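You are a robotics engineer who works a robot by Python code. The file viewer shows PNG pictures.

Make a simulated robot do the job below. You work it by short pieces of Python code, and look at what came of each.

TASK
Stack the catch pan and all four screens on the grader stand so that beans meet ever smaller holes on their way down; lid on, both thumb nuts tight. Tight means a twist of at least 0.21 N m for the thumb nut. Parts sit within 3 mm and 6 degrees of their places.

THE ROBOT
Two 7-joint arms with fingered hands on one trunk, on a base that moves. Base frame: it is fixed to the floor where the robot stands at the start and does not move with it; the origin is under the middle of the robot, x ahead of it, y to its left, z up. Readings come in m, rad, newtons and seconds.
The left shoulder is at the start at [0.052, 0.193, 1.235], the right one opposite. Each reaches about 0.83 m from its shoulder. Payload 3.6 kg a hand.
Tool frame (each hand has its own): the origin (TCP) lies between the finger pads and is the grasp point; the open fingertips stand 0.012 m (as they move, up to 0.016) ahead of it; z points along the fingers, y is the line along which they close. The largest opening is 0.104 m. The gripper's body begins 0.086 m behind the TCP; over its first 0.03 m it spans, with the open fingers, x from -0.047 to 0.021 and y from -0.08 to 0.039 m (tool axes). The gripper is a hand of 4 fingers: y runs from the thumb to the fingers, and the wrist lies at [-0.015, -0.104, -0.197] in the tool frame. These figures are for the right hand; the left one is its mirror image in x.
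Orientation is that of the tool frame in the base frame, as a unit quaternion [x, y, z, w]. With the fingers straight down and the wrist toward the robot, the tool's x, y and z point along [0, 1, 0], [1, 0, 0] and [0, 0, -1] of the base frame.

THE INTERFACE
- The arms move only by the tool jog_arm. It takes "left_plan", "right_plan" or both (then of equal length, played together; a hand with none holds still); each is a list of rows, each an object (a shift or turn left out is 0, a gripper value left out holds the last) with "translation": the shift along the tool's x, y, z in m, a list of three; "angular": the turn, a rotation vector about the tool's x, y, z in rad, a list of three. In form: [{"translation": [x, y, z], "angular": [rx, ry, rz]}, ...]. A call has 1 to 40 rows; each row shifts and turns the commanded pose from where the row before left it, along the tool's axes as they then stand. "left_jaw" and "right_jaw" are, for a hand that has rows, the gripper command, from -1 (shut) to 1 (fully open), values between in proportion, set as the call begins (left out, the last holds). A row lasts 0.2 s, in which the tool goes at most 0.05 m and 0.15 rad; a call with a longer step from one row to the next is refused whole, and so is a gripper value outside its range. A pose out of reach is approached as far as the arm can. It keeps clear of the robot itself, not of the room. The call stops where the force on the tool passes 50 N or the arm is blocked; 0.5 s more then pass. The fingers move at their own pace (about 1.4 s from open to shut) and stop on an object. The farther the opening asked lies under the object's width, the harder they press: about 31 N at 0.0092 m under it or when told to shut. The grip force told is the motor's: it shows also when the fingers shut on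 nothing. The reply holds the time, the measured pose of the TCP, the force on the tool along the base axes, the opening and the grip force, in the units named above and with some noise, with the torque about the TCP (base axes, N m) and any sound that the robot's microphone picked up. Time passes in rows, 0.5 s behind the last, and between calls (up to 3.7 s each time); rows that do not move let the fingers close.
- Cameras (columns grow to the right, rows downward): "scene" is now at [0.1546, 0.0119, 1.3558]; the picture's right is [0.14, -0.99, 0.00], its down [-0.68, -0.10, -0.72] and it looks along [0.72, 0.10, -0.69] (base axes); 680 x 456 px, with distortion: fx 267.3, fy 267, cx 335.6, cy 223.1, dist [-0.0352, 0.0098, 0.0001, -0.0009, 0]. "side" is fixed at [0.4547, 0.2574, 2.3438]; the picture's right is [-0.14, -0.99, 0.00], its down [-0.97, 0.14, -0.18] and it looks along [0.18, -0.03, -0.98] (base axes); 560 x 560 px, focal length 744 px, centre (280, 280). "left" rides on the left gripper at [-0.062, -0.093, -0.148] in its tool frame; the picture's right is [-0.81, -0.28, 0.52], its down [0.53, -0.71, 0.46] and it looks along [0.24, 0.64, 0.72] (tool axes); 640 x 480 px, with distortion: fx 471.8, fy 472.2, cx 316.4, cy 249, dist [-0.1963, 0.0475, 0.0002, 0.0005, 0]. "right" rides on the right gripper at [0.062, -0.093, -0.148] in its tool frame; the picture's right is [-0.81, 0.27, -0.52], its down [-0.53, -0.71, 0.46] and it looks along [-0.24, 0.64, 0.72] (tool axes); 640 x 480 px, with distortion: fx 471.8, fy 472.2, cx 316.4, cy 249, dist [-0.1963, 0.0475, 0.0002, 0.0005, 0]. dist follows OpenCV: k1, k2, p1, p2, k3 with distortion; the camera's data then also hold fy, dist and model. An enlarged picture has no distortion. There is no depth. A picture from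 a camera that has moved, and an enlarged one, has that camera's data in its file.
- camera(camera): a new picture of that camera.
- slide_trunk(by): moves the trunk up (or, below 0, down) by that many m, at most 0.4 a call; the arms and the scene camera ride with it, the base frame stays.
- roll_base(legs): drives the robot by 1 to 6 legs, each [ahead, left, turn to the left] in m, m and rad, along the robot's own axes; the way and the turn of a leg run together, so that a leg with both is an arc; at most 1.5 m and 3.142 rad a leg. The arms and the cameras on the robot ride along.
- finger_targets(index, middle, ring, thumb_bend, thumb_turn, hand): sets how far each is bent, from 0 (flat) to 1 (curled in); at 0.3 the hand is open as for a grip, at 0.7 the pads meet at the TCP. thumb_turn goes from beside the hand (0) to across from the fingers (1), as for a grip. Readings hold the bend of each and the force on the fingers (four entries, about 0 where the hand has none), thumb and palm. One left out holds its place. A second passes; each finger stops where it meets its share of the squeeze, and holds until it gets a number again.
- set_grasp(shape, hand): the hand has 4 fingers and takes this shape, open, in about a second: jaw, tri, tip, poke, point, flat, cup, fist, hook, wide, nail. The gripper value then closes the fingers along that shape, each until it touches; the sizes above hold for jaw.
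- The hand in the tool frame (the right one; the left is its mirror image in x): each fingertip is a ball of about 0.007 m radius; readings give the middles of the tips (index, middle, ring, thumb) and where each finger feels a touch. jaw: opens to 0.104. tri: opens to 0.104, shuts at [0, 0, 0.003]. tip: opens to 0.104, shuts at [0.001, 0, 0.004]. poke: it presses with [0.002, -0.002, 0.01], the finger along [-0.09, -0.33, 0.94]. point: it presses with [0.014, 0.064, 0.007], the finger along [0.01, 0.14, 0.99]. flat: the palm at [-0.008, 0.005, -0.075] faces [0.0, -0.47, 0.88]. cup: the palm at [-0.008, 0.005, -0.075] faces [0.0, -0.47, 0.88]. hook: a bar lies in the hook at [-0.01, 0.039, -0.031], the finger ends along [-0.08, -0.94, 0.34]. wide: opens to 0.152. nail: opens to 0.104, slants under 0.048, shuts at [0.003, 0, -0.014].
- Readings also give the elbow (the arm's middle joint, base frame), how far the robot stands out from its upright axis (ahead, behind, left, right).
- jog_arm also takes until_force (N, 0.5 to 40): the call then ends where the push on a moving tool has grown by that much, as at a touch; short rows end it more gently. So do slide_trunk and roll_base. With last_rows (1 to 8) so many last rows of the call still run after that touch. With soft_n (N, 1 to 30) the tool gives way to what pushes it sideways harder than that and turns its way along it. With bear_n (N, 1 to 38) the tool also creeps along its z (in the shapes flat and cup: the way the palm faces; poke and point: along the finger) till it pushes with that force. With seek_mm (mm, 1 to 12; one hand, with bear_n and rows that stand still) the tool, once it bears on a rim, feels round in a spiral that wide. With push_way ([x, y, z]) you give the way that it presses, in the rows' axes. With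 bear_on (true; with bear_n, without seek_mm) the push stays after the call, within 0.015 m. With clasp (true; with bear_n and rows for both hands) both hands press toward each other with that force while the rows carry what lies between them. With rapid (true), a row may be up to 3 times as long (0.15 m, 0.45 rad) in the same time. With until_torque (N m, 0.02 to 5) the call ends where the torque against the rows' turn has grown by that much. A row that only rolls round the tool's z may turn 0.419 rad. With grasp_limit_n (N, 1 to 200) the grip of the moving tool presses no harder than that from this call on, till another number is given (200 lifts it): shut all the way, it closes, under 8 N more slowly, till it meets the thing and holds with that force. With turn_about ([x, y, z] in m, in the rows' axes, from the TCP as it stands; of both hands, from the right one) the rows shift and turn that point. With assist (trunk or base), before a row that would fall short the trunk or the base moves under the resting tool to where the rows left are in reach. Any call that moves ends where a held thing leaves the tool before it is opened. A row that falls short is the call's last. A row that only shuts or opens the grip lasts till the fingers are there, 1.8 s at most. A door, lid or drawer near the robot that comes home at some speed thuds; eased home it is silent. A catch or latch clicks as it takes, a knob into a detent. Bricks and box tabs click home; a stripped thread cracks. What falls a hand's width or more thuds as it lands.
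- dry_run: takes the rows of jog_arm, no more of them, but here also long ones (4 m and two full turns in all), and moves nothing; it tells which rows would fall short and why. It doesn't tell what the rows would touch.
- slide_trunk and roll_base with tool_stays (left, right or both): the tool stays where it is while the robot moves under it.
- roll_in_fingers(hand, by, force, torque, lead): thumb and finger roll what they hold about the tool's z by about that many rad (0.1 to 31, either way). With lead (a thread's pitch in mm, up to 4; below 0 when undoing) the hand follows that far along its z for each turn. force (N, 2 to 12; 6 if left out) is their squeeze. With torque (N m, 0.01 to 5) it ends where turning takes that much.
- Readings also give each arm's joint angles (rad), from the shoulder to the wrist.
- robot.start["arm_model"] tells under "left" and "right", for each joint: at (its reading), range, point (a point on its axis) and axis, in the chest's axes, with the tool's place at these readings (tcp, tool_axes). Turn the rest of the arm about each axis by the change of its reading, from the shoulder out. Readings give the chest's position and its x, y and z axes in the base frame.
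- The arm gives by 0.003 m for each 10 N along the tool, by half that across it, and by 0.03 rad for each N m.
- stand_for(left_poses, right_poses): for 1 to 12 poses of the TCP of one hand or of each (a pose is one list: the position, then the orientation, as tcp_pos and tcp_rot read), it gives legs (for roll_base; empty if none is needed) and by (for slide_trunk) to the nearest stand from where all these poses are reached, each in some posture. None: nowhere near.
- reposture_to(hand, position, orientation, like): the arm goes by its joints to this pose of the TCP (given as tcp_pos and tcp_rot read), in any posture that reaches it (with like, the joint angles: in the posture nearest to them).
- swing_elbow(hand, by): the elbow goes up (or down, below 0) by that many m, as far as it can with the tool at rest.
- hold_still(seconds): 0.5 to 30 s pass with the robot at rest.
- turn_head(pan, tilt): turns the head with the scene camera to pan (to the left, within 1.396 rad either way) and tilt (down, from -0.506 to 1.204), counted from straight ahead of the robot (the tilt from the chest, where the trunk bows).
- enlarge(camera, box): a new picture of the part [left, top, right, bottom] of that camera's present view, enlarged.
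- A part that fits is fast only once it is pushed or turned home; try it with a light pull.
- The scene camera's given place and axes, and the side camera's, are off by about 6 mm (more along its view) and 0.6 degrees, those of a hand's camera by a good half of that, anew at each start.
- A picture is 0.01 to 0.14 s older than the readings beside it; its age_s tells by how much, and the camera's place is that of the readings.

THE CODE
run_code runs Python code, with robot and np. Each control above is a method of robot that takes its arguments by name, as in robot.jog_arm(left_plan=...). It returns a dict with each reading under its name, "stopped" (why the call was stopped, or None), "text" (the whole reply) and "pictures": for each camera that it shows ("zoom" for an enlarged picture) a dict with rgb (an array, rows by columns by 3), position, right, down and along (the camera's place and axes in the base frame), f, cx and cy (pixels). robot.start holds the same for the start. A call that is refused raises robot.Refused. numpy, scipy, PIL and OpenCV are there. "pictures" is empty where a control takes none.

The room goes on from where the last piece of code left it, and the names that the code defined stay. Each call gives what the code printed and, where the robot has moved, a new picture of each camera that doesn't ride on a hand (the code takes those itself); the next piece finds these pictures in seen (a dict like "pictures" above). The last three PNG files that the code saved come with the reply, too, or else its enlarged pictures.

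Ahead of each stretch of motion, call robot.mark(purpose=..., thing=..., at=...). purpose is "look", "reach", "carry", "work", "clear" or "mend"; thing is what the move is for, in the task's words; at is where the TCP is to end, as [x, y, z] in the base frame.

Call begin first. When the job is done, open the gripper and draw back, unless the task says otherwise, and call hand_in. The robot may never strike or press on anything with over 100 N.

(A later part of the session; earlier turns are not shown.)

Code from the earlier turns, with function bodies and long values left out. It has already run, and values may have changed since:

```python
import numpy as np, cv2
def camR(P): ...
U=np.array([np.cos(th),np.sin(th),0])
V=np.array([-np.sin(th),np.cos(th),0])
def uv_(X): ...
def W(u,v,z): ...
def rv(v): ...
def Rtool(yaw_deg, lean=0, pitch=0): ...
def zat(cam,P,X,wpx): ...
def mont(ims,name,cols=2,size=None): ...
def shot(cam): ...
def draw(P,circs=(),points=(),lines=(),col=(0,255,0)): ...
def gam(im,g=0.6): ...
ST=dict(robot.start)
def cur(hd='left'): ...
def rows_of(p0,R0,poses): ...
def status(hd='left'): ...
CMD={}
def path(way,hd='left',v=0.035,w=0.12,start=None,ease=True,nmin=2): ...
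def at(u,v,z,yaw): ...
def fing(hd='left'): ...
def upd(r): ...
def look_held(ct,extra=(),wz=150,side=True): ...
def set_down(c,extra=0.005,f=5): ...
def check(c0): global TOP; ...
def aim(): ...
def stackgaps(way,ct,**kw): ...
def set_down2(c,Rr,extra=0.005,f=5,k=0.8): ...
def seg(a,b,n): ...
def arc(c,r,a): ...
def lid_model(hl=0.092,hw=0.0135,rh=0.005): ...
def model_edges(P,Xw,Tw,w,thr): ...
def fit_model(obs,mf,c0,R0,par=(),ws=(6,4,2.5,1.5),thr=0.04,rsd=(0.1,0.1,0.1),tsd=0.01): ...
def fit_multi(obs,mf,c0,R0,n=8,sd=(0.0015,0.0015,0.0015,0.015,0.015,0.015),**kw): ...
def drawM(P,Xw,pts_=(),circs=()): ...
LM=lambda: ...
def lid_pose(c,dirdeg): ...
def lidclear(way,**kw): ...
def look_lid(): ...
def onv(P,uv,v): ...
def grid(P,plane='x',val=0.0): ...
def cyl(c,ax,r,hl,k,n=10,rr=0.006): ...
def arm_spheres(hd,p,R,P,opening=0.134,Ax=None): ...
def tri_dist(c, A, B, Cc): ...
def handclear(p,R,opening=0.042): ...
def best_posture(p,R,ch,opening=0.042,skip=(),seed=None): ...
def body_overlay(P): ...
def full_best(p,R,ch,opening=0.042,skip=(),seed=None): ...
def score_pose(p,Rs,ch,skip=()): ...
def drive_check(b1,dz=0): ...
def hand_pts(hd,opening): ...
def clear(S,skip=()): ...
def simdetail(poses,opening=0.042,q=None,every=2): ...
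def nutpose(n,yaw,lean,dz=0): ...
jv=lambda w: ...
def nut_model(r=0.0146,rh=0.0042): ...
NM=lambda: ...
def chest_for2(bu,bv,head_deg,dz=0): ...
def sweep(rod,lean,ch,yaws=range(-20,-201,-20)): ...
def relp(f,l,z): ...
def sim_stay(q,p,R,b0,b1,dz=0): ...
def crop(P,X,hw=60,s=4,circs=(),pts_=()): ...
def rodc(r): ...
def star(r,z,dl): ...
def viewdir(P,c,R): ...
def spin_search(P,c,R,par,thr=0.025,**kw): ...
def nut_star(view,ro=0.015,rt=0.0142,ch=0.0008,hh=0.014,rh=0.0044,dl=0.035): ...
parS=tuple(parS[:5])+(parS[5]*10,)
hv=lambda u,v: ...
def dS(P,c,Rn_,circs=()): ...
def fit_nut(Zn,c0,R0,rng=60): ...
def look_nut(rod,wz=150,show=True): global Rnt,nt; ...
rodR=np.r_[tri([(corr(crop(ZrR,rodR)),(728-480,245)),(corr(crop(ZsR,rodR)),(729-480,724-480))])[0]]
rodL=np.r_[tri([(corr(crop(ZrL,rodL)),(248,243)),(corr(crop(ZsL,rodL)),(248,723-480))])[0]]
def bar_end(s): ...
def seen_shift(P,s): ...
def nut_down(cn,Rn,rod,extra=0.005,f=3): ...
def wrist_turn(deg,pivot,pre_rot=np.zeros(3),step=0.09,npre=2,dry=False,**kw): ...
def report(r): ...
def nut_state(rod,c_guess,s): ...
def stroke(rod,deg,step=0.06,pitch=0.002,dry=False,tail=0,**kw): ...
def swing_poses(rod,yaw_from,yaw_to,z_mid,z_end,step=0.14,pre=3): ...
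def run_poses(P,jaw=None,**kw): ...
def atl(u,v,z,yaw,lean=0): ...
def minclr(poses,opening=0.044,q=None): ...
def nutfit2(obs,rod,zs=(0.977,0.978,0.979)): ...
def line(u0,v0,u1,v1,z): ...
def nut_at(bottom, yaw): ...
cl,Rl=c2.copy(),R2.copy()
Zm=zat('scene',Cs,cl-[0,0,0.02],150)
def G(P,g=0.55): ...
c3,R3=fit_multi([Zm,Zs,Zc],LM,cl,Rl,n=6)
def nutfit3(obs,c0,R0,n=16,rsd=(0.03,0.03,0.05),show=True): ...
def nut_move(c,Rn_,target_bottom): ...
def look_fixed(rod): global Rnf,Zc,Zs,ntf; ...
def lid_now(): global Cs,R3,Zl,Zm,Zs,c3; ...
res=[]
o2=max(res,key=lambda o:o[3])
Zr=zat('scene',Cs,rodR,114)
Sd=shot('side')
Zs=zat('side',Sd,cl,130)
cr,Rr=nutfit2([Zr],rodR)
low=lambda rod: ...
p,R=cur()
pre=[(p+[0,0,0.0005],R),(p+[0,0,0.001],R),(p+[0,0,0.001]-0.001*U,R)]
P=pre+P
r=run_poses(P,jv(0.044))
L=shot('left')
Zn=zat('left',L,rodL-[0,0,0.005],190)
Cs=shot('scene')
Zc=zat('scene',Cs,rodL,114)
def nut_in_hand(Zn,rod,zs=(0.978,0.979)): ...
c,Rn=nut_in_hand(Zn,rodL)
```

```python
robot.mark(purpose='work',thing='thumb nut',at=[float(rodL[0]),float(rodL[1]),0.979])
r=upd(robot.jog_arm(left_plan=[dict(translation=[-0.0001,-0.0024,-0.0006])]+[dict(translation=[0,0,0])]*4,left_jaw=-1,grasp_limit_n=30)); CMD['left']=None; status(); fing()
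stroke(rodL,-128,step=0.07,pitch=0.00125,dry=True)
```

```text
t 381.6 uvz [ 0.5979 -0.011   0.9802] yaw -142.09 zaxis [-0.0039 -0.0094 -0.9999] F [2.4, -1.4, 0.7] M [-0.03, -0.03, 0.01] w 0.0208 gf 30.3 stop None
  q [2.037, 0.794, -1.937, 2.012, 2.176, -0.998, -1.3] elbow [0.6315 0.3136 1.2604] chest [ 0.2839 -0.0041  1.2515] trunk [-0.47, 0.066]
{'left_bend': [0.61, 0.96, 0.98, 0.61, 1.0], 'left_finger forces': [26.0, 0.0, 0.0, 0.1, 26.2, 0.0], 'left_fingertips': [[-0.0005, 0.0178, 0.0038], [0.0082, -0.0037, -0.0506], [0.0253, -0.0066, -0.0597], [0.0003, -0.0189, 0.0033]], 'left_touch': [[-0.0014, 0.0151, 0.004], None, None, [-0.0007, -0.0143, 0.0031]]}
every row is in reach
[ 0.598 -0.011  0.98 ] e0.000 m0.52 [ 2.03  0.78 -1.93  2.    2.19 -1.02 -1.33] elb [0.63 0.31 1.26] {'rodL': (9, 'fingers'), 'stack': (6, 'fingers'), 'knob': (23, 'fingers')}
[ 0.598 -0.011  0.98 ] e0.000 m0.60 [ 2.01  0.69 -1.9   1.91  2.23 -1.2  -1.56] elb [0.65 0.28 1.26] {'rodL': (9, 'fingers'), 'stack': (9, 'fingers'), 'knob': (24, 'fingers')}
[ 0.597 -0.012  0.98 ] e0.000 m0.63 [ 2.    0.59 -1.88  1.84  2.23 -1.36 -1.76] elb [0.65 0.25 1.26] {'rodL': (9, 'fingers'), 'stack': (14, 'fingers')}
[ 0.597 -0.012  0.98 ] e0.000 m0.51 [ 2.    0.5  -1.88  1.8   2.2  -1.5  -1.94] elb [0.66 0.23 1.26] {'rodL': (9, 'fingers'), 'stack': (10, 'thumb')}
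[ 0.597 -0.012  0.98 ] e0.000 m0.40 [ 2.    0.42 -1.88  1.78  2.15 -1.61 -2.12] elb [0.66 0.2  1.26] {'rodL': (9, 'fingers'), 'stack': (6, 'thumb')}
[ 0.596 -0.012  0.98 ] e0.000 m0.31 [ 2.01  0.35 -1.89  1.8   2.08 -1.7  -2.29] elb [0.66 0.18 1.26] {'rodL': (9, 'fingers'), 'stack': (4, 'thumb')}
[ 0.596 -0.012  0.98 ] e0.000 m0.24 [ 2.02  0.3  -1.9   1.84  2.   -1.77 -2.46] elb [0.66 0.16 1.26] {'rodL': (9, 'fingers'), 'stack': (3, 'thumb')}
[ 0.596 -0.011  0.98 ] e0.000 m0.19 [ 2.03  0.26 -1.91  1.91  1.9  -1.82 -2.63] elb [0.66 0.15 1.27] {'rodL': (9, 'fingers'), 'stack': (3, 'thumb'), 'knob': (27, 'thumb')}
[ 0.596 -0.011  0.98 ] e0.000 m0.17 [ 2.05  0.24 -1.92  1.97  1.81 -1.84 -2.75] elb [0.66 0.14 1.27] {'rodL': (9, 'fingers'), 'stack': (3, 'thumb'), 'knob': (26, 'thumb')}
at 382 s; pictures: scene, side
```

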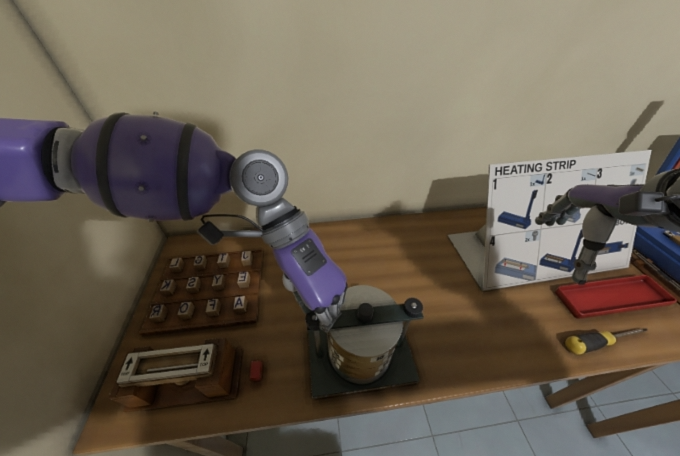

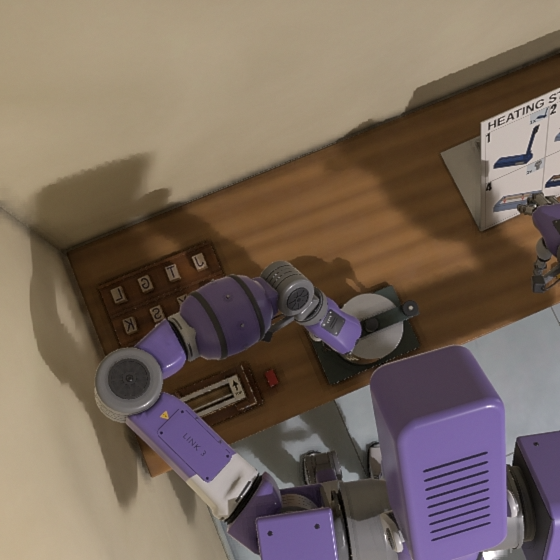

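```python
pivL=W(0.5980,-0.0106,0.98)
r=stroke(pivL,-132,step=0.07,pitch=0.00125,until_torque=0.27)
L=shot('left'); Zn=zat('left',L,rodL-[0,0,0.005],190); c,Rn=nut_in_hand(Zn,rodL); lid_now()
mont([gam(Zn['rgb'],0.55),drawM(G(Zm,0.7),c3+LM()[0]@R3.T)],'m1.png')
```

```text
t 384.3 uvz [ 0.5975 -0.0113  0.9802] yaw -171.49 zaxis [-0.0103 -0.0065 -0.9999] F [0.2, 0.7, 0.7] M [-0.02, 0.04, 0.27] w 0.0198 gf 29.8 stop stopped in row 9 (left hand): the torque grew by the amount asked; the commanded pose is now the measured one
  q [2.005, 0.621, -1.892, 1.861, 2.238, -1.306, -1.7] elbow [0.6521 0.2629 1.2566] chest [ 0.2846 -0.0032  1.251 ] trunk [-0.471, 0.065]
{'left_bend': [0.61, 1.0, 1.0, 0.61, 0.99], 'left_finger forces': [30.1, 0.0, 0.0, 0.1, 30.7, 0.0], 'left_fingertips': [[-0.0005, 0.0178, 0.0038], [0.0081, -0.0035, -0.059], [0.0252, -0.0038, -0.0662], [-0.0063, -0.0181, 0.0023]], 'left_touch': [[-0.0005, 0.0154, 0.0037], None, None, [-0.005, -0.0139, 0.0034]]}
  > left joints allow a turn about the tool's z of: [2.094, -1.222]
  > stopped in row 9 (left hand): the torque grew by the amount asked; the commanded pose is now the measured one
turned deg -29.4
nut top [ 0.5975 -0.0097  0.9787] score 267 spin 10.7 TCP by picture [ 0.5978 -0.0111  0.9788] nut in tool [-0.0014  0.0001  0.0001]
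lid 378 [ 0.5967 -0.0911  0.9587] n [-0.007   0.0018  1.    ] left hole [ 0.5981 -0.0111  0.9643] right hole [ 0.5951 -0.1711  0.9646]
at 384 s; pictures: scene, side, m1.png
```

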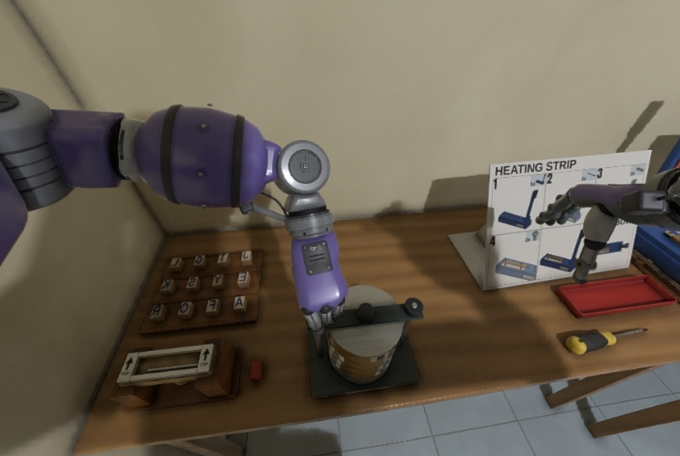

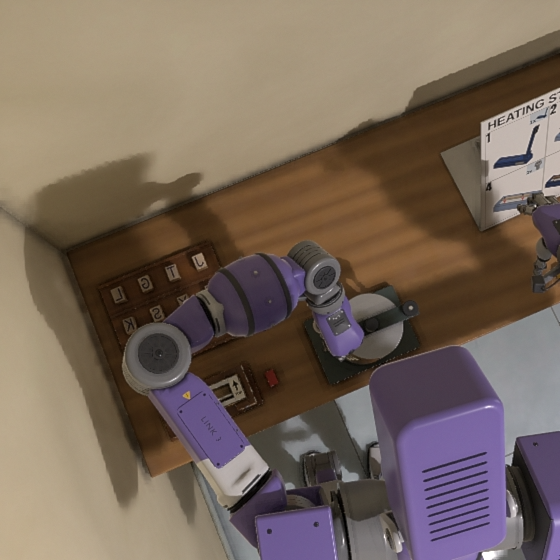

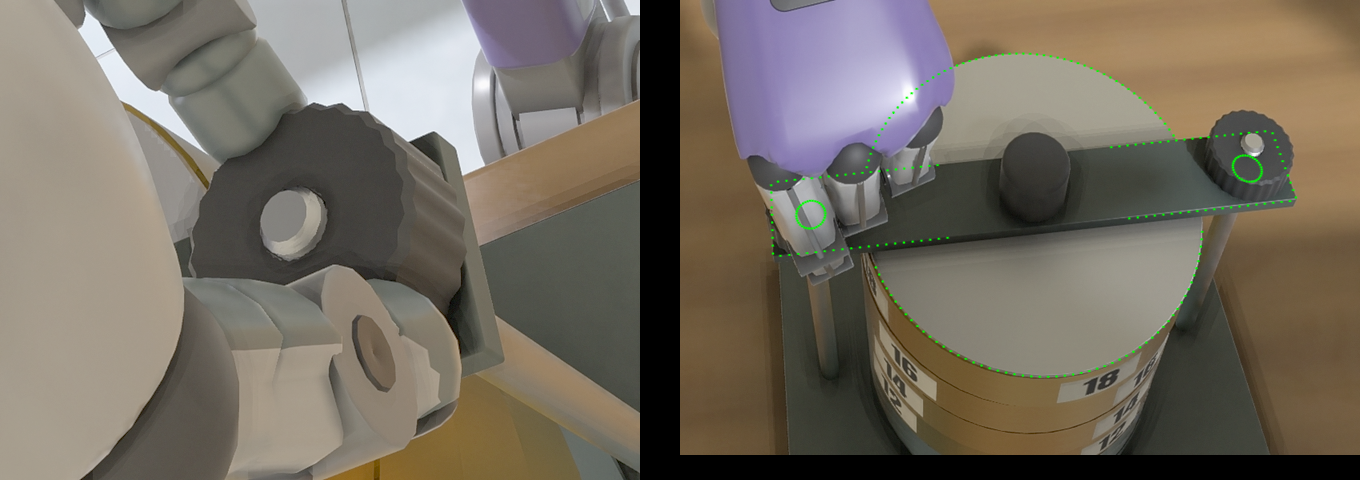

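```python
r=stroke(pivL,-16,step=0.03,pitch=0.00125,until_torque=0.06,tail=2)
L=shot('left'); Zn=zat('left',L,rodL-[0,0,0.005],190); c,Rn=nut_in_hand(Zn,rodL); lid_now()
Zr=zat('scene',Cs,rodR,114); cr,Rr=nutfit2([Zr],rodR)
mont([dS(Zn,c,Rn),drawM(G(Zm,0.7),c3+LM()[0]@R3.T)],'m1.png')
```

```text
t 385.7 uvz [ 0.6001 -0.0095  0.9794] yaw -173.81 zaxis [-0.0106 -0.0091 -0.9999] F [0.0, 2.0, 0.6] M [0.0, 0.04, 0.3] w 0.0197 gf 30.2 stop stopped in row 3 (left hand): the torque grew by the amount asked; the commanded pose is now the measured one
  q [1.998, 0.613, -1.883, 1.854, 2.234, -1.332, -1.726] elbow [0.6532 0.2607 1.2539] chest [ 0.2846 -0.0032  1.251 ] trunk [-0.471, 0.066]
{'left_bend': [0.61, 1.0, 1.0, 0.61, 1.0], 'left_finger forces': [30.2, 0.1, 0.1, 0.0, 30.2, 0.1], 'left_fingertips': [[-0.0005, 0.0178, 0.0038], [0.0081, -0.0035, -0.059], [0.0252, -0.0038, -0.0662], [-0.0024, -0.0188, 0.0024]], 'left_touch': [[0.0003, 0.015, 0.004], None, None, [-0.0011, -0.0138, 0.0035]]}
  > left joints allow a turn about the tool's z of: [2.094, -1.396]
  > stopped in row 3 (left hand): the torque grew by the amount asked; the commanded pose is now the measured one
turned deg -2.3
nut top [ 0.5977 -0.011   0.979 ] score 280 spin 6.5 TCP by picture [ 0.5974 -0.0118  0.9793] nut in tool [-0.0007 -0.0003  0.0003]
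lid 369 [ 0.5967 -0.0911  0.9586] n [-0.0063  0.0037  1.    ] left hole [ 0.5981 -0.0111  0.9641] right hole [ 0.5952 -0.1711  0.9647]
nut top [ 0.596  -0.1702  0.9802] n [-0.0044 -0.0014  1.    ] score 350 z on axis 0.9785 spin 8.5
at 386 s; pictures: scene, side, m1.png
```

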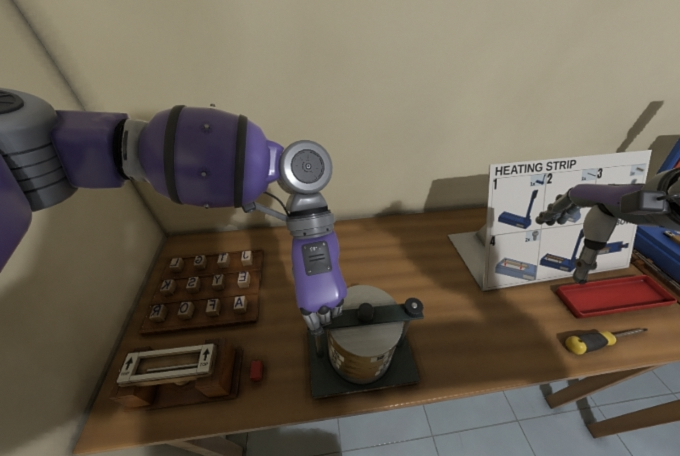

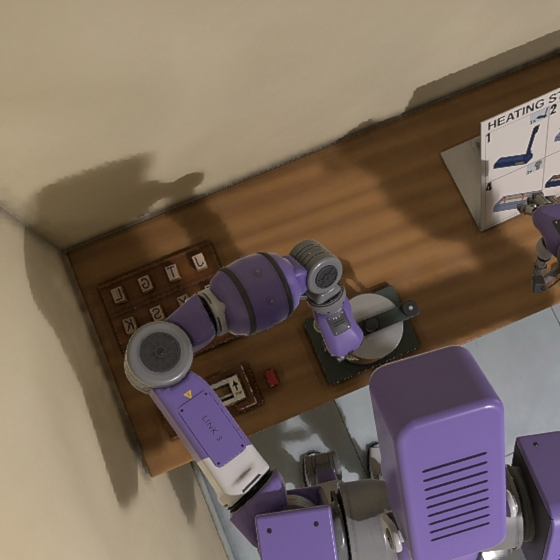

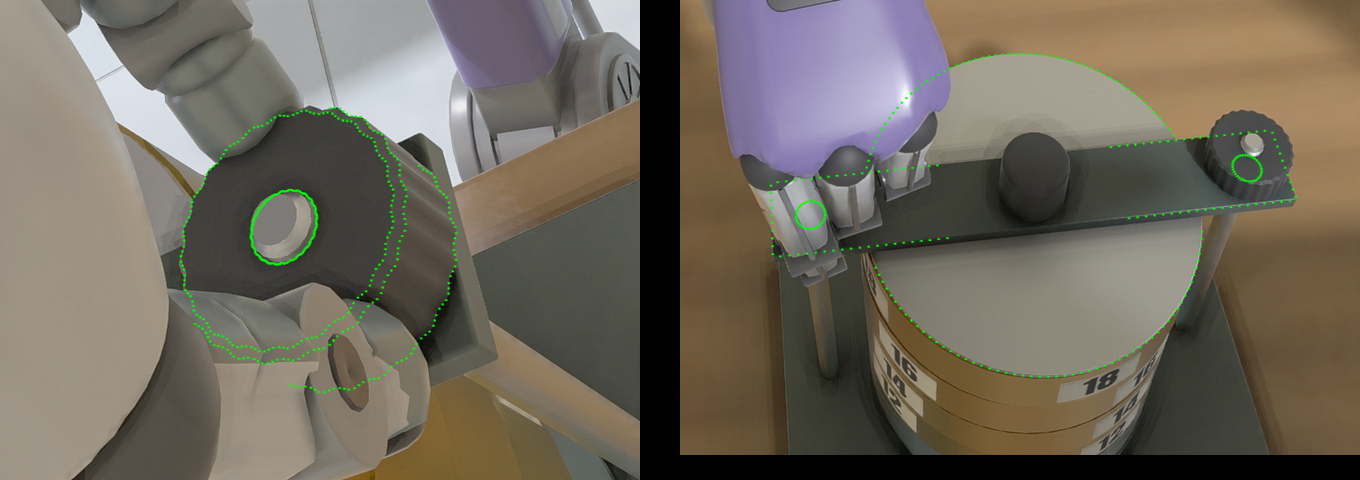

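```python
p,R=cur()
pre=[(p+[0,0,0.0003],R),(p+[0,0,0.0012],R),(p+[0,0,0.004],R)]
P,_=path([(p+[0,0,0.026],R),atl(0.598,-0.04,1.022,-170),atl(0.597,-0.14,1.02,-156),(np.r_[rodR[:2],1.0],Rtool(-152)),(np.r_[rodR[:2],0.9795],Rtool(-152))],v=0.018,w=0.1,start=pre[-1]); P=pre+P
print(len(P),minclr(P[5:],0.044)[1:]); print(robot.dry_run(left_plan=rows_of(p,R,P))['text'].split('\n')[0]); simdetail(P,0.044,every=1)
```

```text
17 (np.float64(0.0), {'rodL': (33, 'fingers'), 'rodR': (16, 'thumb'), 'stack': (7, 'thumb'), 'knob': (28, 'thumb')}, array([0.66, 0.14, 1.25]))
every row is in reach
[ 0.6  -0.01  0.98] e0.000 m0.63 [ 2.    0.61 -1.88  1.84  2.23 -1.34 -1.73] elb [0.65 0.26 1.25] {'rodL': (13, 'fingers'), 'stack': (15, 'fingers')}
[ 0.6   -0.01   0.981] e0.000 m0.63 [ 2.    0.61 -1.88  1.84  2.24 -1.34 -1.73] elb [0.65 0.26 1.26] {'rodL': (13, 'fingers'), 'stack': (15, 'fingers')}
[ 0.6   -0.01   0.983] e0.000 m0.62 [ 2.    0.62 -1.88  1.85  2.24 -1.34 -1.73] elb [0.65 0.26 1.26] {'rodL': (13, 'fingers'), 'stack': (17, 'fingers')}
[ 0.6   -0.01   0.991] e0.000 m0.61 [ 2.02  0.62 -1.87  1.85  2.25 -1.35 -1.72] elb [0.65 0.26 1.26] {'rodL': (15, 'fingers'), 'stack': (22, 'fingers')}
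[ 0.6   -0.01   1.003] e0.000 m0.59 [ 2.04  0.62 -1.86  1.86  2.27 -1.37 -1.71] elb [0.65 0.26 1.27] {'rodL': (23, 'fingers')}
[ 0.599 -0.018  1.015] e0.000 m0.57 [ 2.06  0.61 -1.84  1.86  2.29 -1.36 -1.67] elb [0.65 0.26 1.27] {}
[ 0.598 -0.038  1.022] e0.000 m0.56 [ 2.07  0.56 -1.83  1.83  2.31 -1.34 -1.62] elb [0.66 0.24 1.28] {}
[ 0.598 -0.055  1.022] e0.000 m0.55 [ 2.07  0.52 -1.83  1.8   2.31 -1.31 -1.57] elb [0.66 0.23 1.28] {}
[ 0.597 -0.072  1.022] e0.000 m0.55 [ 2.06  0.48 -1.82  1.77  2.32 -1.28 -1.53] elb [0.66 0.22 1.28] {'knob': (29, 'fingers')}
[ 0.597 -0.091  1.022] e0.000 m0.54 [ 2.06  0.43 -1.82  1.74  2.32 -1.25 -1.49] elb [0.66 0.21 1.28] {'knob': (28, 'fingers')}
[ 0.597 -0.109  1.021] e0.000 m0.54 [ 2.06  0.39 -1.82  1.7   2.32 -1.22 -1.45] elb [0.66 0.19 1.28] {'knob': (28, 'thumb')}
[ 0.597 -0.126  1.021] e0.000 m0.54 [ 2.05  0.35 -1.82  1.67  2.33 -1.19 -1.41] elb [0.66 0.18 1.28] {}
[ 0.597 -0.143  1.02 ] e0.000 m0.53 [ 2.05  0.31 -1.82  1.63  2.33 -1.16 -1.38] elb [0.66 0.17 1.27] {}
[ 0.597 -0.161  1.012] e0.000 m0.54 [ 2.03  0.26 -1.82  1.58  2.32 -1.13 -1.35] elb [0.66 0.15 1.27] {'rodR': (29, 'fingers')}
[ 0.597 -0.171  0.999] e0.000 m0.55 [ 2.01  0.24 -1.84  1.56  2.31 -1.09 -1.34] elb [0.66 0.14 1.26] {'rodR': (22, 'thumb'), 'stack': (24, 'thumb')}
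[ 0.597 -0.171  0.986] e0.000 m0.57 [ 1.99  0.23 -1.85  1.55  2.3  -1.08 -1.35] elb [0.66 0.14 1.26] {'rodR': (17, 'thumb'), 'stack': (12, 'thumb')}
[ 0.597 -0.171  0.98 ] e0.000 m0.57 [ 1.98  0.23 -1.86  1.54  2.29 -1.07 -1.35] elb [0.66 0.14 1.25] {'rodR': (16, 'thumb'), 'stack': (7, 'thumb')}
at 386 s; pictures: scene, side
```

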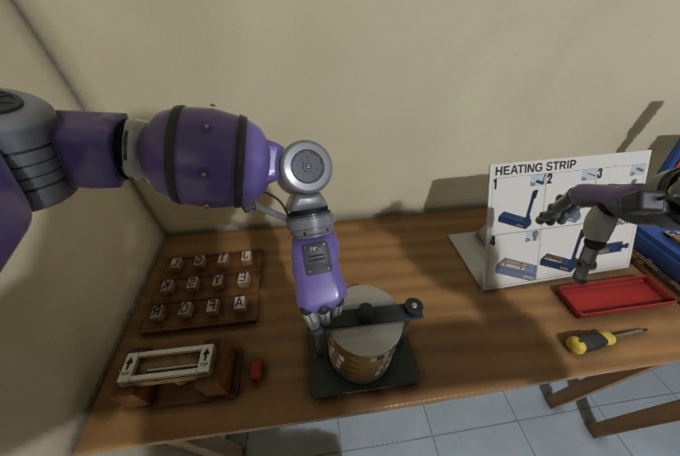

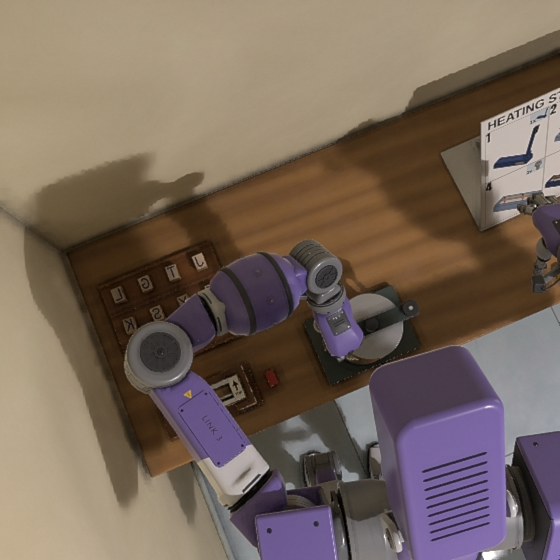

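```python
p,R=cur(); p=W(0.5983,-0.0106,0.9794)
pre=[(p+[0,0,0.0003],R),(p+[0,0,0.0012],R),(p+[0,0,0.004],R)]
P,_=path([(p+[0,0,0.026],R),atl(0.598,-0.04,1.018,-168),atl(0.597,-0.14,1.017,-150),(np.r_[rodR[:2],1.0],Rtool(-145)),(np.r_[rodR[:2],0.9788],Rtool(-145))],v=0.016,w=0.1,start=pre[-1]); P=pre+P
robot.mark(purpose='reach',thing='thumb nut',at=[float(rodR[0]),float(rodR[1]),0.9788])
r=robot.jog_arm(left_plan=rows_of(p,R,P),left_jaw=jv(0.046)); report(r)
L=shot('left'); Zn=zat('left',L,rodR-[0,0,0.005],190); c,Rn=nut_in_hand(Zn,rodR); lid_now()
Zc=zat('scene',Cs,rodL,114); cL_,RL_=nutfit2([Zc],rodL,zs=(0.977,0.978,0.979,0.980))
mont([dS(Zn,c,Rn),drawM(G(Zm,0.7),c3+LM()[0]@R3.T)],'m1.png')
```

```text
t 390.9 uvz [ 0.5938 -0.1701  0.9786] yaw -145.60 zaxis [-0.001   0.0056 -1.    ] F [0.6, 0.4, -0.2] M [-0.04, -0.01, 0.01] w 0.0447 gf 0.0 stop None
  q [1.997, 0.267, -1.868, 1.614, 2.255, -0.984, -1.229] elbow [0.6669 0.1551 1.2535] chest [ 0.2858 -0.0042  1.2495] trunk [-0.471, 0.066]
{'left_bend': [0.52, 0.93, 0.95, 0.52, 1.0], 'left_finger forces': [0.1, 0.0, 0.0, 0.0, 0.0, 0.0], 'left_fingertips': [[-0.0004, 0.0301, 0.0046], [0.0094, -0.0033, -0.0472], [0.0253, -0.0064, -0.0555], [-0.0001, -0.0302, 0.0032]]}
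  > left joints allow a turn about the tool's z of: [2.269, -0.873]
nut top [ 0.5967 -0.1706  0.9778] score 347 spin 9.0 TCP by picture [ 0.5936 -0.171   0.9776] nut in tool [ 0.0014 -0.0028 -0.0002]
lid 472 [ 0.5966 -0.091   0.9589] n [-0.006  -0.0007  1.    ] left hole [ 0.598  -0.011   0.9647] right hole [ 0.5952 -0.171   0.9646]
nut top [ 0.5966 -0.0108  0.9794] n [ 0.0001 -0.0087  1.    ] score 306 z on axis 0.9791 spin 7.0
at 391 s; pictures: scene, side, m1.png
```

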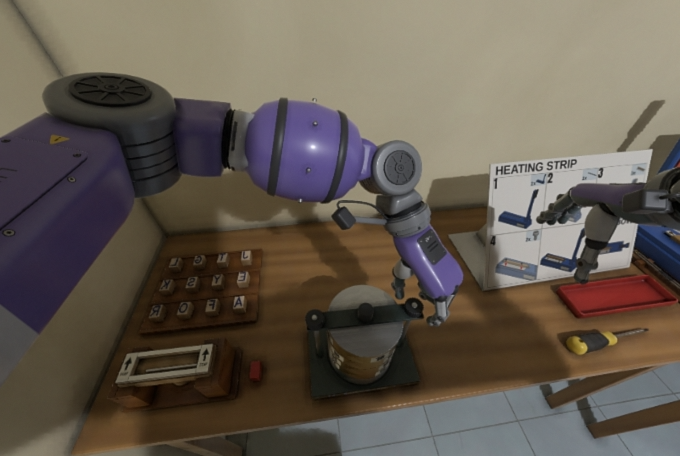

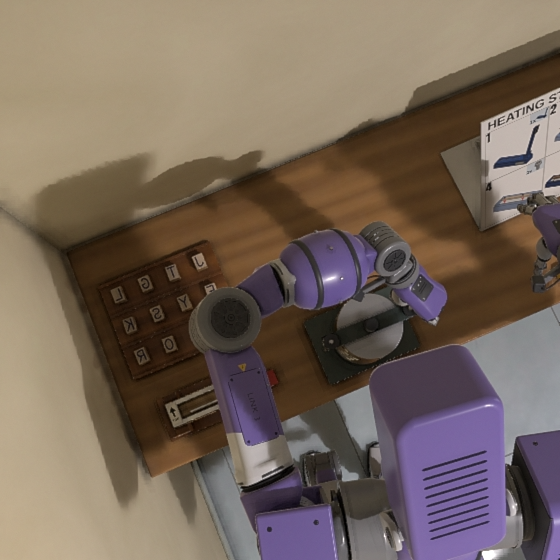

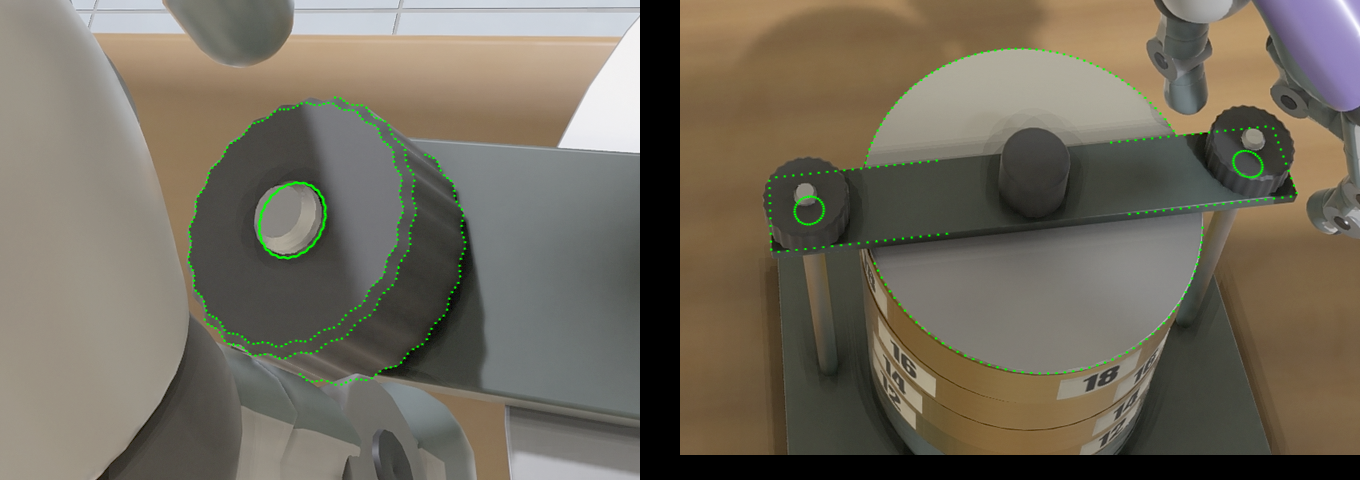

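```python
robot.mark(purpose='work',thing='thumb nut',at=[float(rodR[0]),float(rodR[1]),0.9785])
r=upd(robot.jog_arm(left_plan=[dict(translation=[0.0012,-0.0020,0.0])]+[dict(translation=[0,0,0])]*4,left_jaw=-1,grasp_limit_n=30)); CMD['left']=None; status(); fing()
ff=ST['left_finger forces']
if ff[0]>15 and ff[4]>15:
    p,R=cur(); pivR=(p+rodR)/2
    r=stroke(pivR,-100,step=0.05,pitch=0.00125,until_torque=0.29)
L=shot('left'); Zn=zat('left',L,rodR-[0,0,0.005],190); c,Rn=nut_in_hand(Zn,rodR); lid_now()
mont([dS(Zn,c,Rn),drawM(G(Zm,0.7),c3+LM()[0]@R3.T)],'m1.png')
```

```text
t 392.3 uvz [ 0.5964 -0.1707  0.9775] yaw -145.71 zaxis [-0.0009  0.0056 -1.    ] F [-0.5, -0.6, 0.7] M [0.01, 0.03, -0.03] w 0.0205 gf 29.4 stop None
  q [1.993, 0.265, -1.866, 1.607, 2.255, -0.99, -1.236] elbow [0.6629 0.1555 1.2551] chest [ 0.2857 -0.0044  1.2494] trunk [-0.471, 0.066]
{'left_bend': [0.62, 0.95, 0.97, 0.6, 1.0], 'left_finger forces': [28.4, 0.0, 0.1, 0.0, 28.2, 0.1], 'left_fingertips': [[-0.0002, 0.0168, 0.0039], [0.0077, -0.0033, -0.0499], [0.0246, -0.0075, -0.0578], [0.0, -0.0201, 0.0032]], 'left_touch': [[-0.0001, 0.013, 0.0034], None, None, [-0.0002, -0.017, 0.0024]]}
t 397.3 uvz [ 0.5964 -0.1702  0.9775] yaw 177.91 zaxis [-0.0088 -0.0015 -1.    ] F [-0.6, 2.5, -0.5] M [0.01, 0.05, 0.23] w 0.0179 gf 29.7 stop stopped in row 15 (left hand): the torque grew by the amount asked; the commanded pose is now the measured one
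  q [1.92, 0.059, -1.803, 1.304, 2.281, -1.459, -1.798] elbow [0.6558 0.0895 1.2377] chest [ 0.284  -0.0033  1.2518] trunk [-0.471, 0.065]
{'left_bend': [0.61, 1.0, 1.0, 0.6, 1.0], 'left_finger forces': [29.2, 0.0, 0.0, 0.0, 29.1, 0.0], 'left_fingertips': [[-0.001, 0.0181, 0.0043], [0.0078, -0.0028, -0.058], [0.0245, -0.004, -0.0656], [0.0006, -0.019, 0.0036]], 'left_touch': [[-0.0015, 0.0151, 0.0034], None, None, [-0.0003, -0.0147, 0.0031]]}
  > left joints allow a turn about the tool's z of: [1.571, -1.571]
  > stopped in row 15 (left hand): the torque grew by the amount asked; the commanded pose is now the measured one
turned deg -36.4
nut top [ 0.5968 -0.1708  0.9787] score 282 spin 7.1 TCP by picture [ 0.5959 -0.171   0.9782] nut in tool [-0.0003 -0.0008 -0.0004]
lid 467 [ 0.5979 -0.091   0.9588] n [-0.0058 -0.0004  1.    ] left hole [ 0.598  -0.011   0.9646] right hole [ 0.5977 -0.171   0.9645]
at 397 s; pictures: scene, side, m1.png
```

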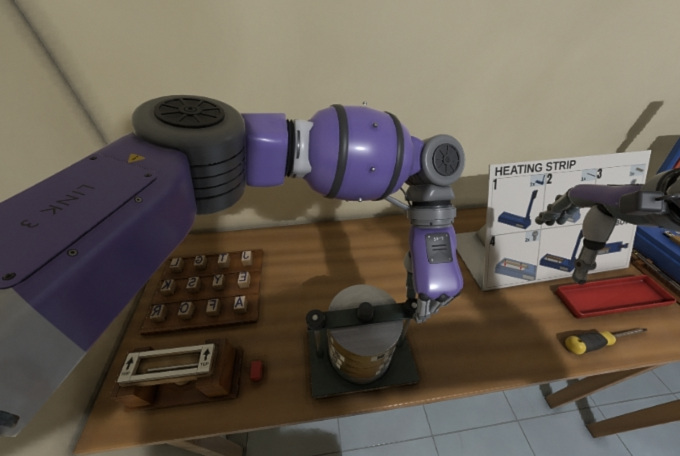

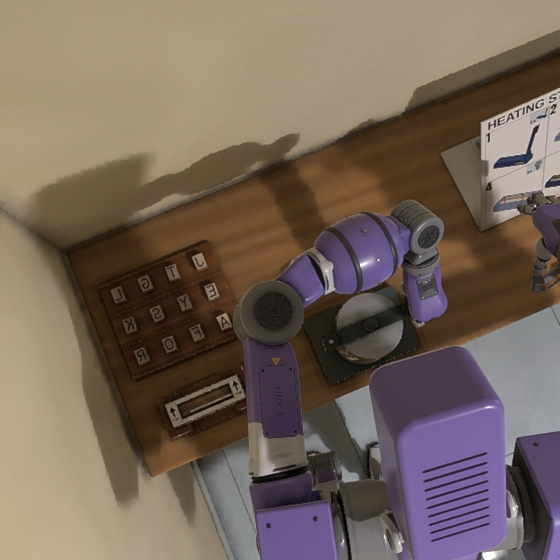

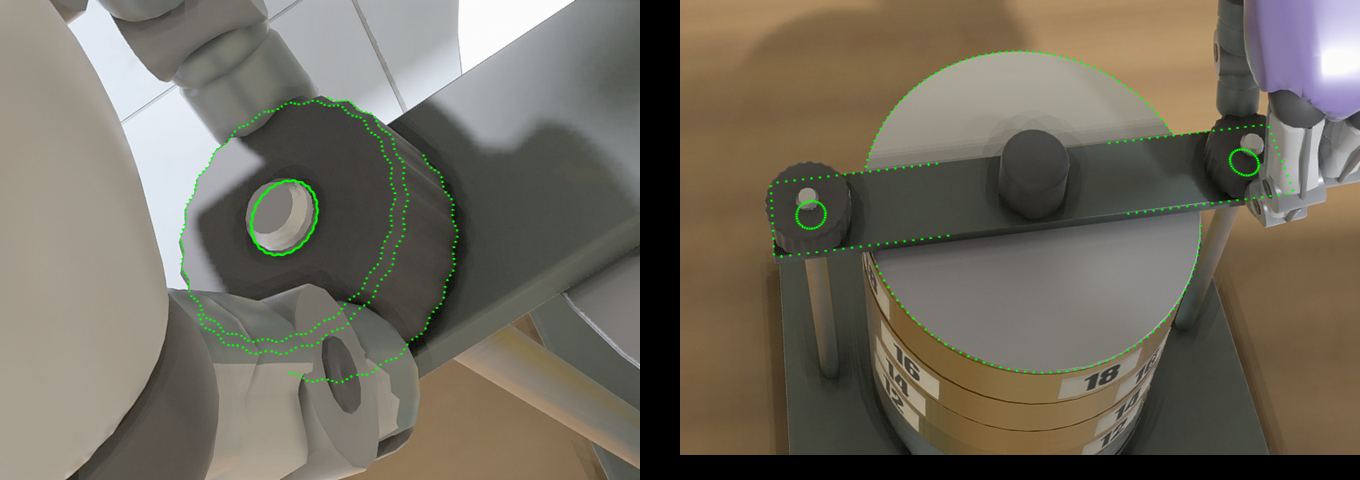

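```python
r=stroke(pivR,-45,step=0.03,pitch=0.00125,until_torque=0.11,tail=2)
L=shot('left'); Zn=zat('left',L,rodR-[0,0,0.005],190); c,Rn=nut_in_hand(Zn,rodR); lid_now()
Zc=zat('scene',Cs,rodL,114); cL_,RL_=nutfit2([Zc],rodL,zs=(0.977,0.978,0.979,0.980))
mont([dS(Zn,c,Rn),drawM(G(Zm,0.7),c3+LM()[0]@R3.T)],'m1.png')
```

```text
t 401.5 uvz [ 0.5963 -0.1703  0.9773] yaw 163.38 zaxis [-0.0082  0.0023 -1.    ] F [-0.7, 1.6, 0.5] M [0.01, 0.05, 0.25] w 0.0181 gf 29.3 stop stopped in row 11 (left hand): the torque grew by the amount asked; the commanded pose is now the measured one
  q [1.901, -0.028, -1.789, 1.21, 2.231, -1.621, -1.995] elbow [0.64   0.0631 1.2305] chest [ 0.2851 -0.0035  1.2526] trunk [-0.471, 0.065]
{'left_bend': [0.6, 1.0, 1.0, 0.6, 1.0], 'left_finger forces': [29.0, 0.0, 0.1, 0.1, 28.3, 0.0], 'left_fingertips': [[0.0001, 0.0175, 0.0039], [0.0078, -0.0028, -0.058], [0.0245, -0.004, -0.0656], [0.0006, -0.019, 0.0036]], 'left_touch': [[-0.0016, 0.0149, 0.0034], None, None, [-0.0001, -0.0139, 0.002]]}
  > left joints allow a turn about the tool's z of: [1.396, -1.571]
  > stopped in row 11 (left hand): the torque grew by the amount asked; the commanded pose is now the measured one
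turned deg -14.5
nut top [ 0.5965 -0.1707  0.9779] score 284 spin 9.6 TCP by picture [ 0.5965 -0.1709  0.9775] nut in tool [-0.0002  0.0001 -0.0004]
lid 461 [ 0.5979 -0.091   0.9586] n [-0.006  -0.0025  1.    ] left hole [ 0.5979 -0.011   0.9646] right hole [ 0.5979 -0.171   0.9642]
nut top [ 0.5968 -0.0106  0.9789] n [-0.0008 -0.0035  1.    ] score 321 z on axis 0.9789 spin 7.5
at 402 s; pictures: scene, side, m1.png
```

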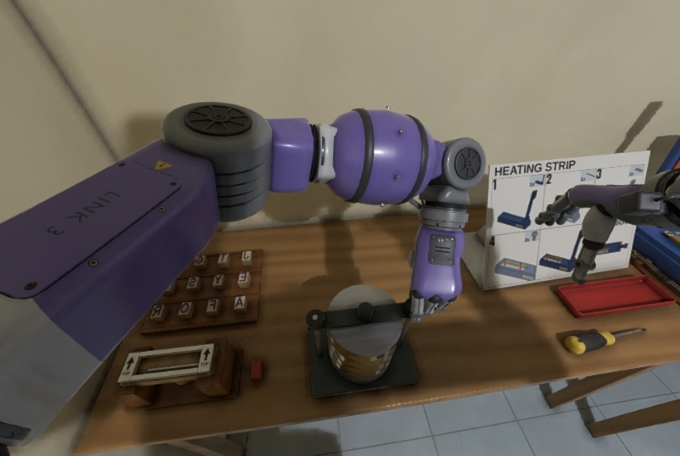

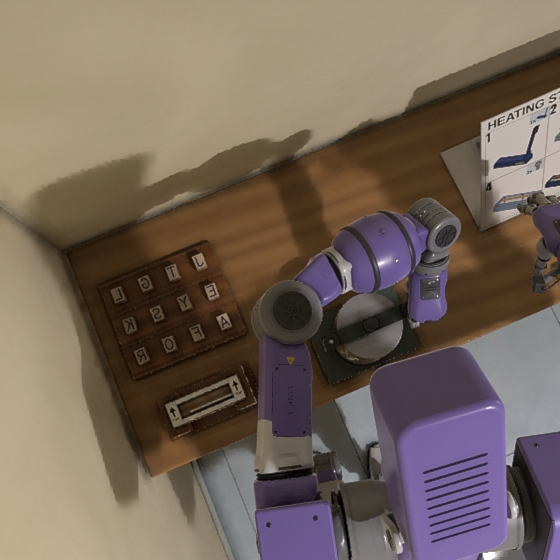

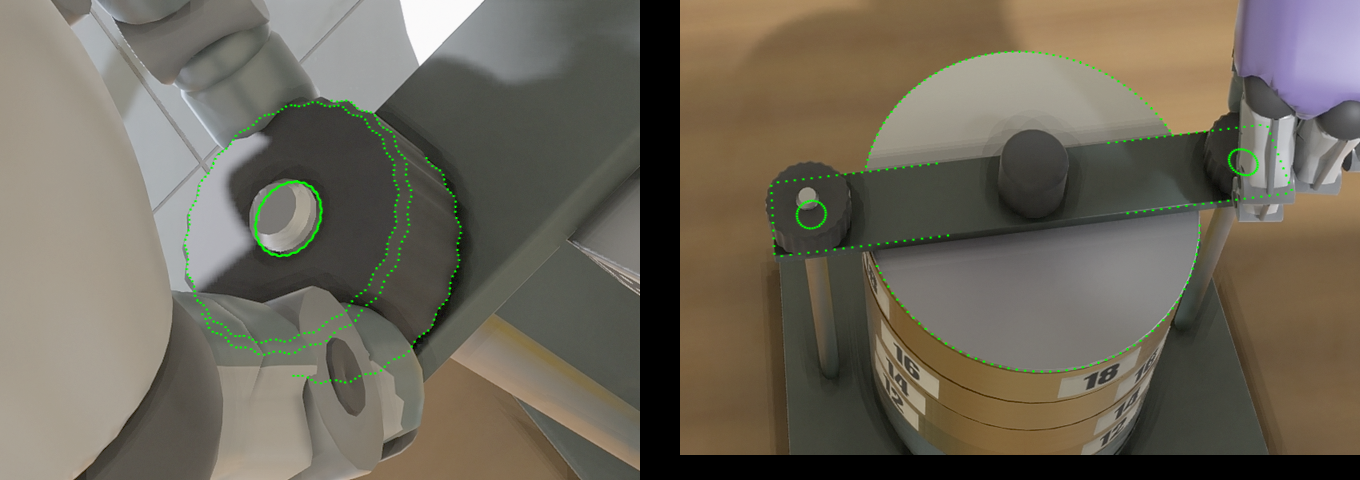

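```python
r=stroke(pivR,-12,step=0.03,pitch=0.00125,until_torque=0.17)
L=shot('left'); Zn=zat('left',L,rodR-[0,0,0.005],190); c,Rn=nut_in_hand(Zn,rodR); lid_now()
Zc=zat('scene',Cs,rodL,114); cL_,RL_=nutfit2([Zc],rodL,zs=(0.977,0.978,0.979,0.980))
mont([dS(Zn,c,Rn),drawM(G(Zm,0.7),c3+LM()[0]@R3.T)],'m1.png')
```

```text
t 404.4 uvz [ 0.598  -0.1698  0.9768] yaw 151.03 zaxis [-0.0037 -0.0016 -1.    ] F [-0.4, -1.4, -0.5] M [0.0, 0.05, 0.4] w 0.0191 gf 29.9 stop None
  q [1.845, -0.079, -1.7, 1.168, 2.094, -1.777, -2.119] elbow [0.6346 0.0516 1.218 ] chest [ 0.2838 -0.0024  1.2514] trunk [-0.471, 0.065]
{'left_bend': [0.6, 1.0, 1.0, 0.61, 1.0], 'left_finger forces': [30.4, 0.0, 0.1, 0.0, 29.5, 0.1], 'left_fingertips': [[0.0001, 0.0175, 0.0039], [0.0078, -0.0028, -0.058], [0.0245, -0.004, -0.0656], [-0.0024, -0.0185, 0.0029]], 'left_touch': [[-0.001, 0.0153, 0.0038], None, None, [-0.0011, -0.0143, 0.0035]]}
  > left joints allow a turn about the tool's z of: [1.047, -1.92]
turned deg -12.3
nut top [ 0.5977 -0.1699  0.978 ] score 265 spin 4.4 TCP by picture [ 0.5968 -0.1708  0.9771] nut in tool [-0.0012 -0.0004 -0.0009]
lid 453 [ 0.5979 -0.091   0.9585] n [-0.0076 -0.0031  1.    ] left hole [ 0.598  -0.011   0.9645] right hole [ 0.5978 -0.171   0.964 ]
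nut top [ 0.5969 -0.0106  0.9786] n [-0.0041 -0.0052  1.    ] score 327 z on axis 0.9788 spin 8.0
at 404 s; pictures: scene, side, m1.png
```

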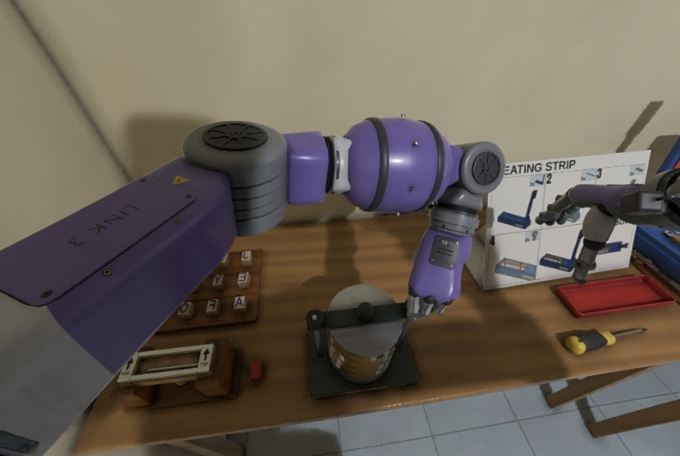

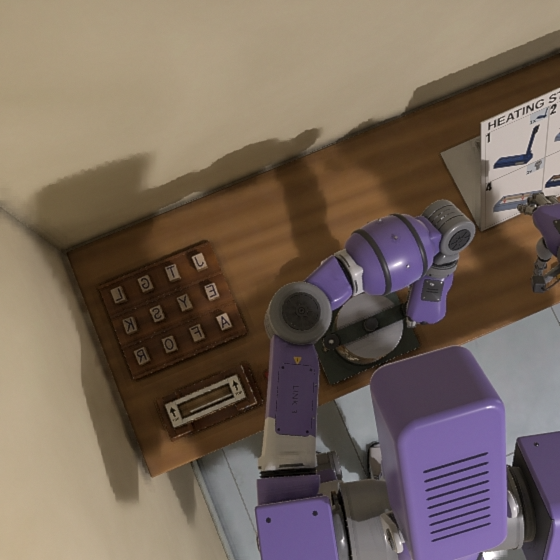

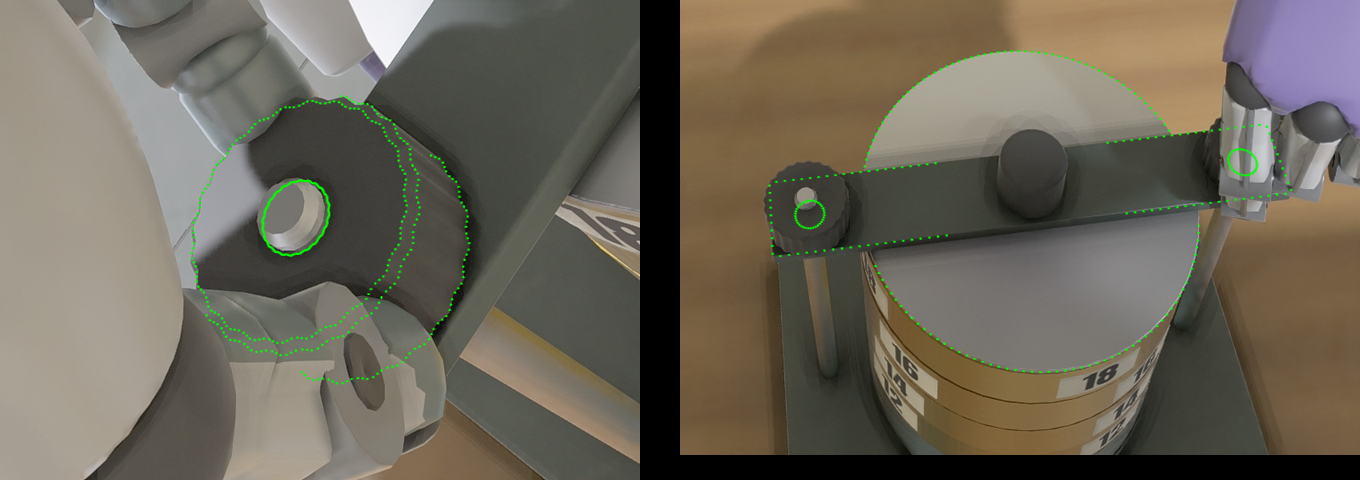

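```python
p,R=cur(); p=W(0.5974,-0.1703,0.977)
pre=[(p+[0,0,0.0003],R),(p+[0,0,0.0012],R),(p+[0,0,0.004],R)]
P,_=path([(p+[0,0,0.028],R),atl(0.598,-0.14,1.018,-198),atl(0.598,-0.04,1.017,-162),(np.r_[pivL[:2],1.0],Rtool(-155)),(np.r_[pivL[:2],0.9785],Rtool(-155))],v=0.016,w=0.11,start=pre[-1]); P=pre+P
print(len(P),minclr(P[5:],0.046)[1:]); print(robot.dry_run(left_plan=rows_of(p,R,P))['text'].split('\n')[0])
robot.mark(purpose='reach',thing='thumb nut',at=[float(pivL[0]),float(pivL[1]),0.9785])
r=robot.jog_arm(left_plan=rows_of(p,R,P),left_jaw=jv(0.046)); report(r)
L=shot('left'); Zn=zat('left',L,rodL-[0,0,0.005],190); c,Rn=nut_in_hand(Zn,rodL); lid_now()
Zr=zat('scene',Cs,rodR,114); cr,Rr=nutfit2([Zr],rodR)
mont([dS(Zn,c,Rn),drawM(G(Zm,0.7),c3+LM()[0]@R3.T)],'m1.png')
```

```text
19 (np.float64(0.0), {'rodL': (16, 'fingers'), 'rodR': (29, 'thumb'), 'stack': (6, 'fingers'), 'knob': (23, 'fingers'), 'wallL': (54, 'upper')}, array([0.64, 0.3 , 1.22]))
every row is in reach
t 409.7 uvz [ 0.5979 -0.0122  0.9791] yaw -155.67 zaxis [ 0.0013  0.0015 -1.    ] F [0.5, 0.5, -0.1] M [0.0, 0.0, 0.03] w 0.0472 gf 0.0 stop None
  q [1.824, 0.738, -1.669, 1.932, 2.08, -1.281, -1.391] elbow [0.6422 0.2961 1.217 ] chest [ 0.284  -0.0023  1.2514] trunk [-0.471, 0.065]
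{'left_bend': [0.52, 0.93, 0.95, 0.52, 1.0], 'left_finger forces': [0.2, 0.1, 0.1, 0.0, 0.0, 0.1], 'left_fingertips': [[0.0002, 0.0303, 0.004], [0.0087, -0.0028, -0.0474], [0.0252, -0.0073, -0.0553], [0.0002, -0.032, 0.0035]]}
  > left joints allow a turn about the tool's z of: [2.269, -1.571]
nut top [ 0.5958 -0.0111  0.9798] score 370 spin 8.1 TCP by picture [ 0.5968 -0.0136  0.9799] nut in tool [-0.0027 -0.0001  0.0001]
lid 349 [ 0.5979 -0.091   0.9583] n [-0.0082  0.0046  1.    ] left hole [ 0.5979 -0.011   0.9637] right hole [ 0.5978 -0.171   0.9645]
nut top [ 0.5959 -0.1701  0.9802] n [-0.0063 -0.0036  1.    ] score 362 z on axis 0.9783 spin 5.2
at 410 s; pictures: scene, side, m1.png
```

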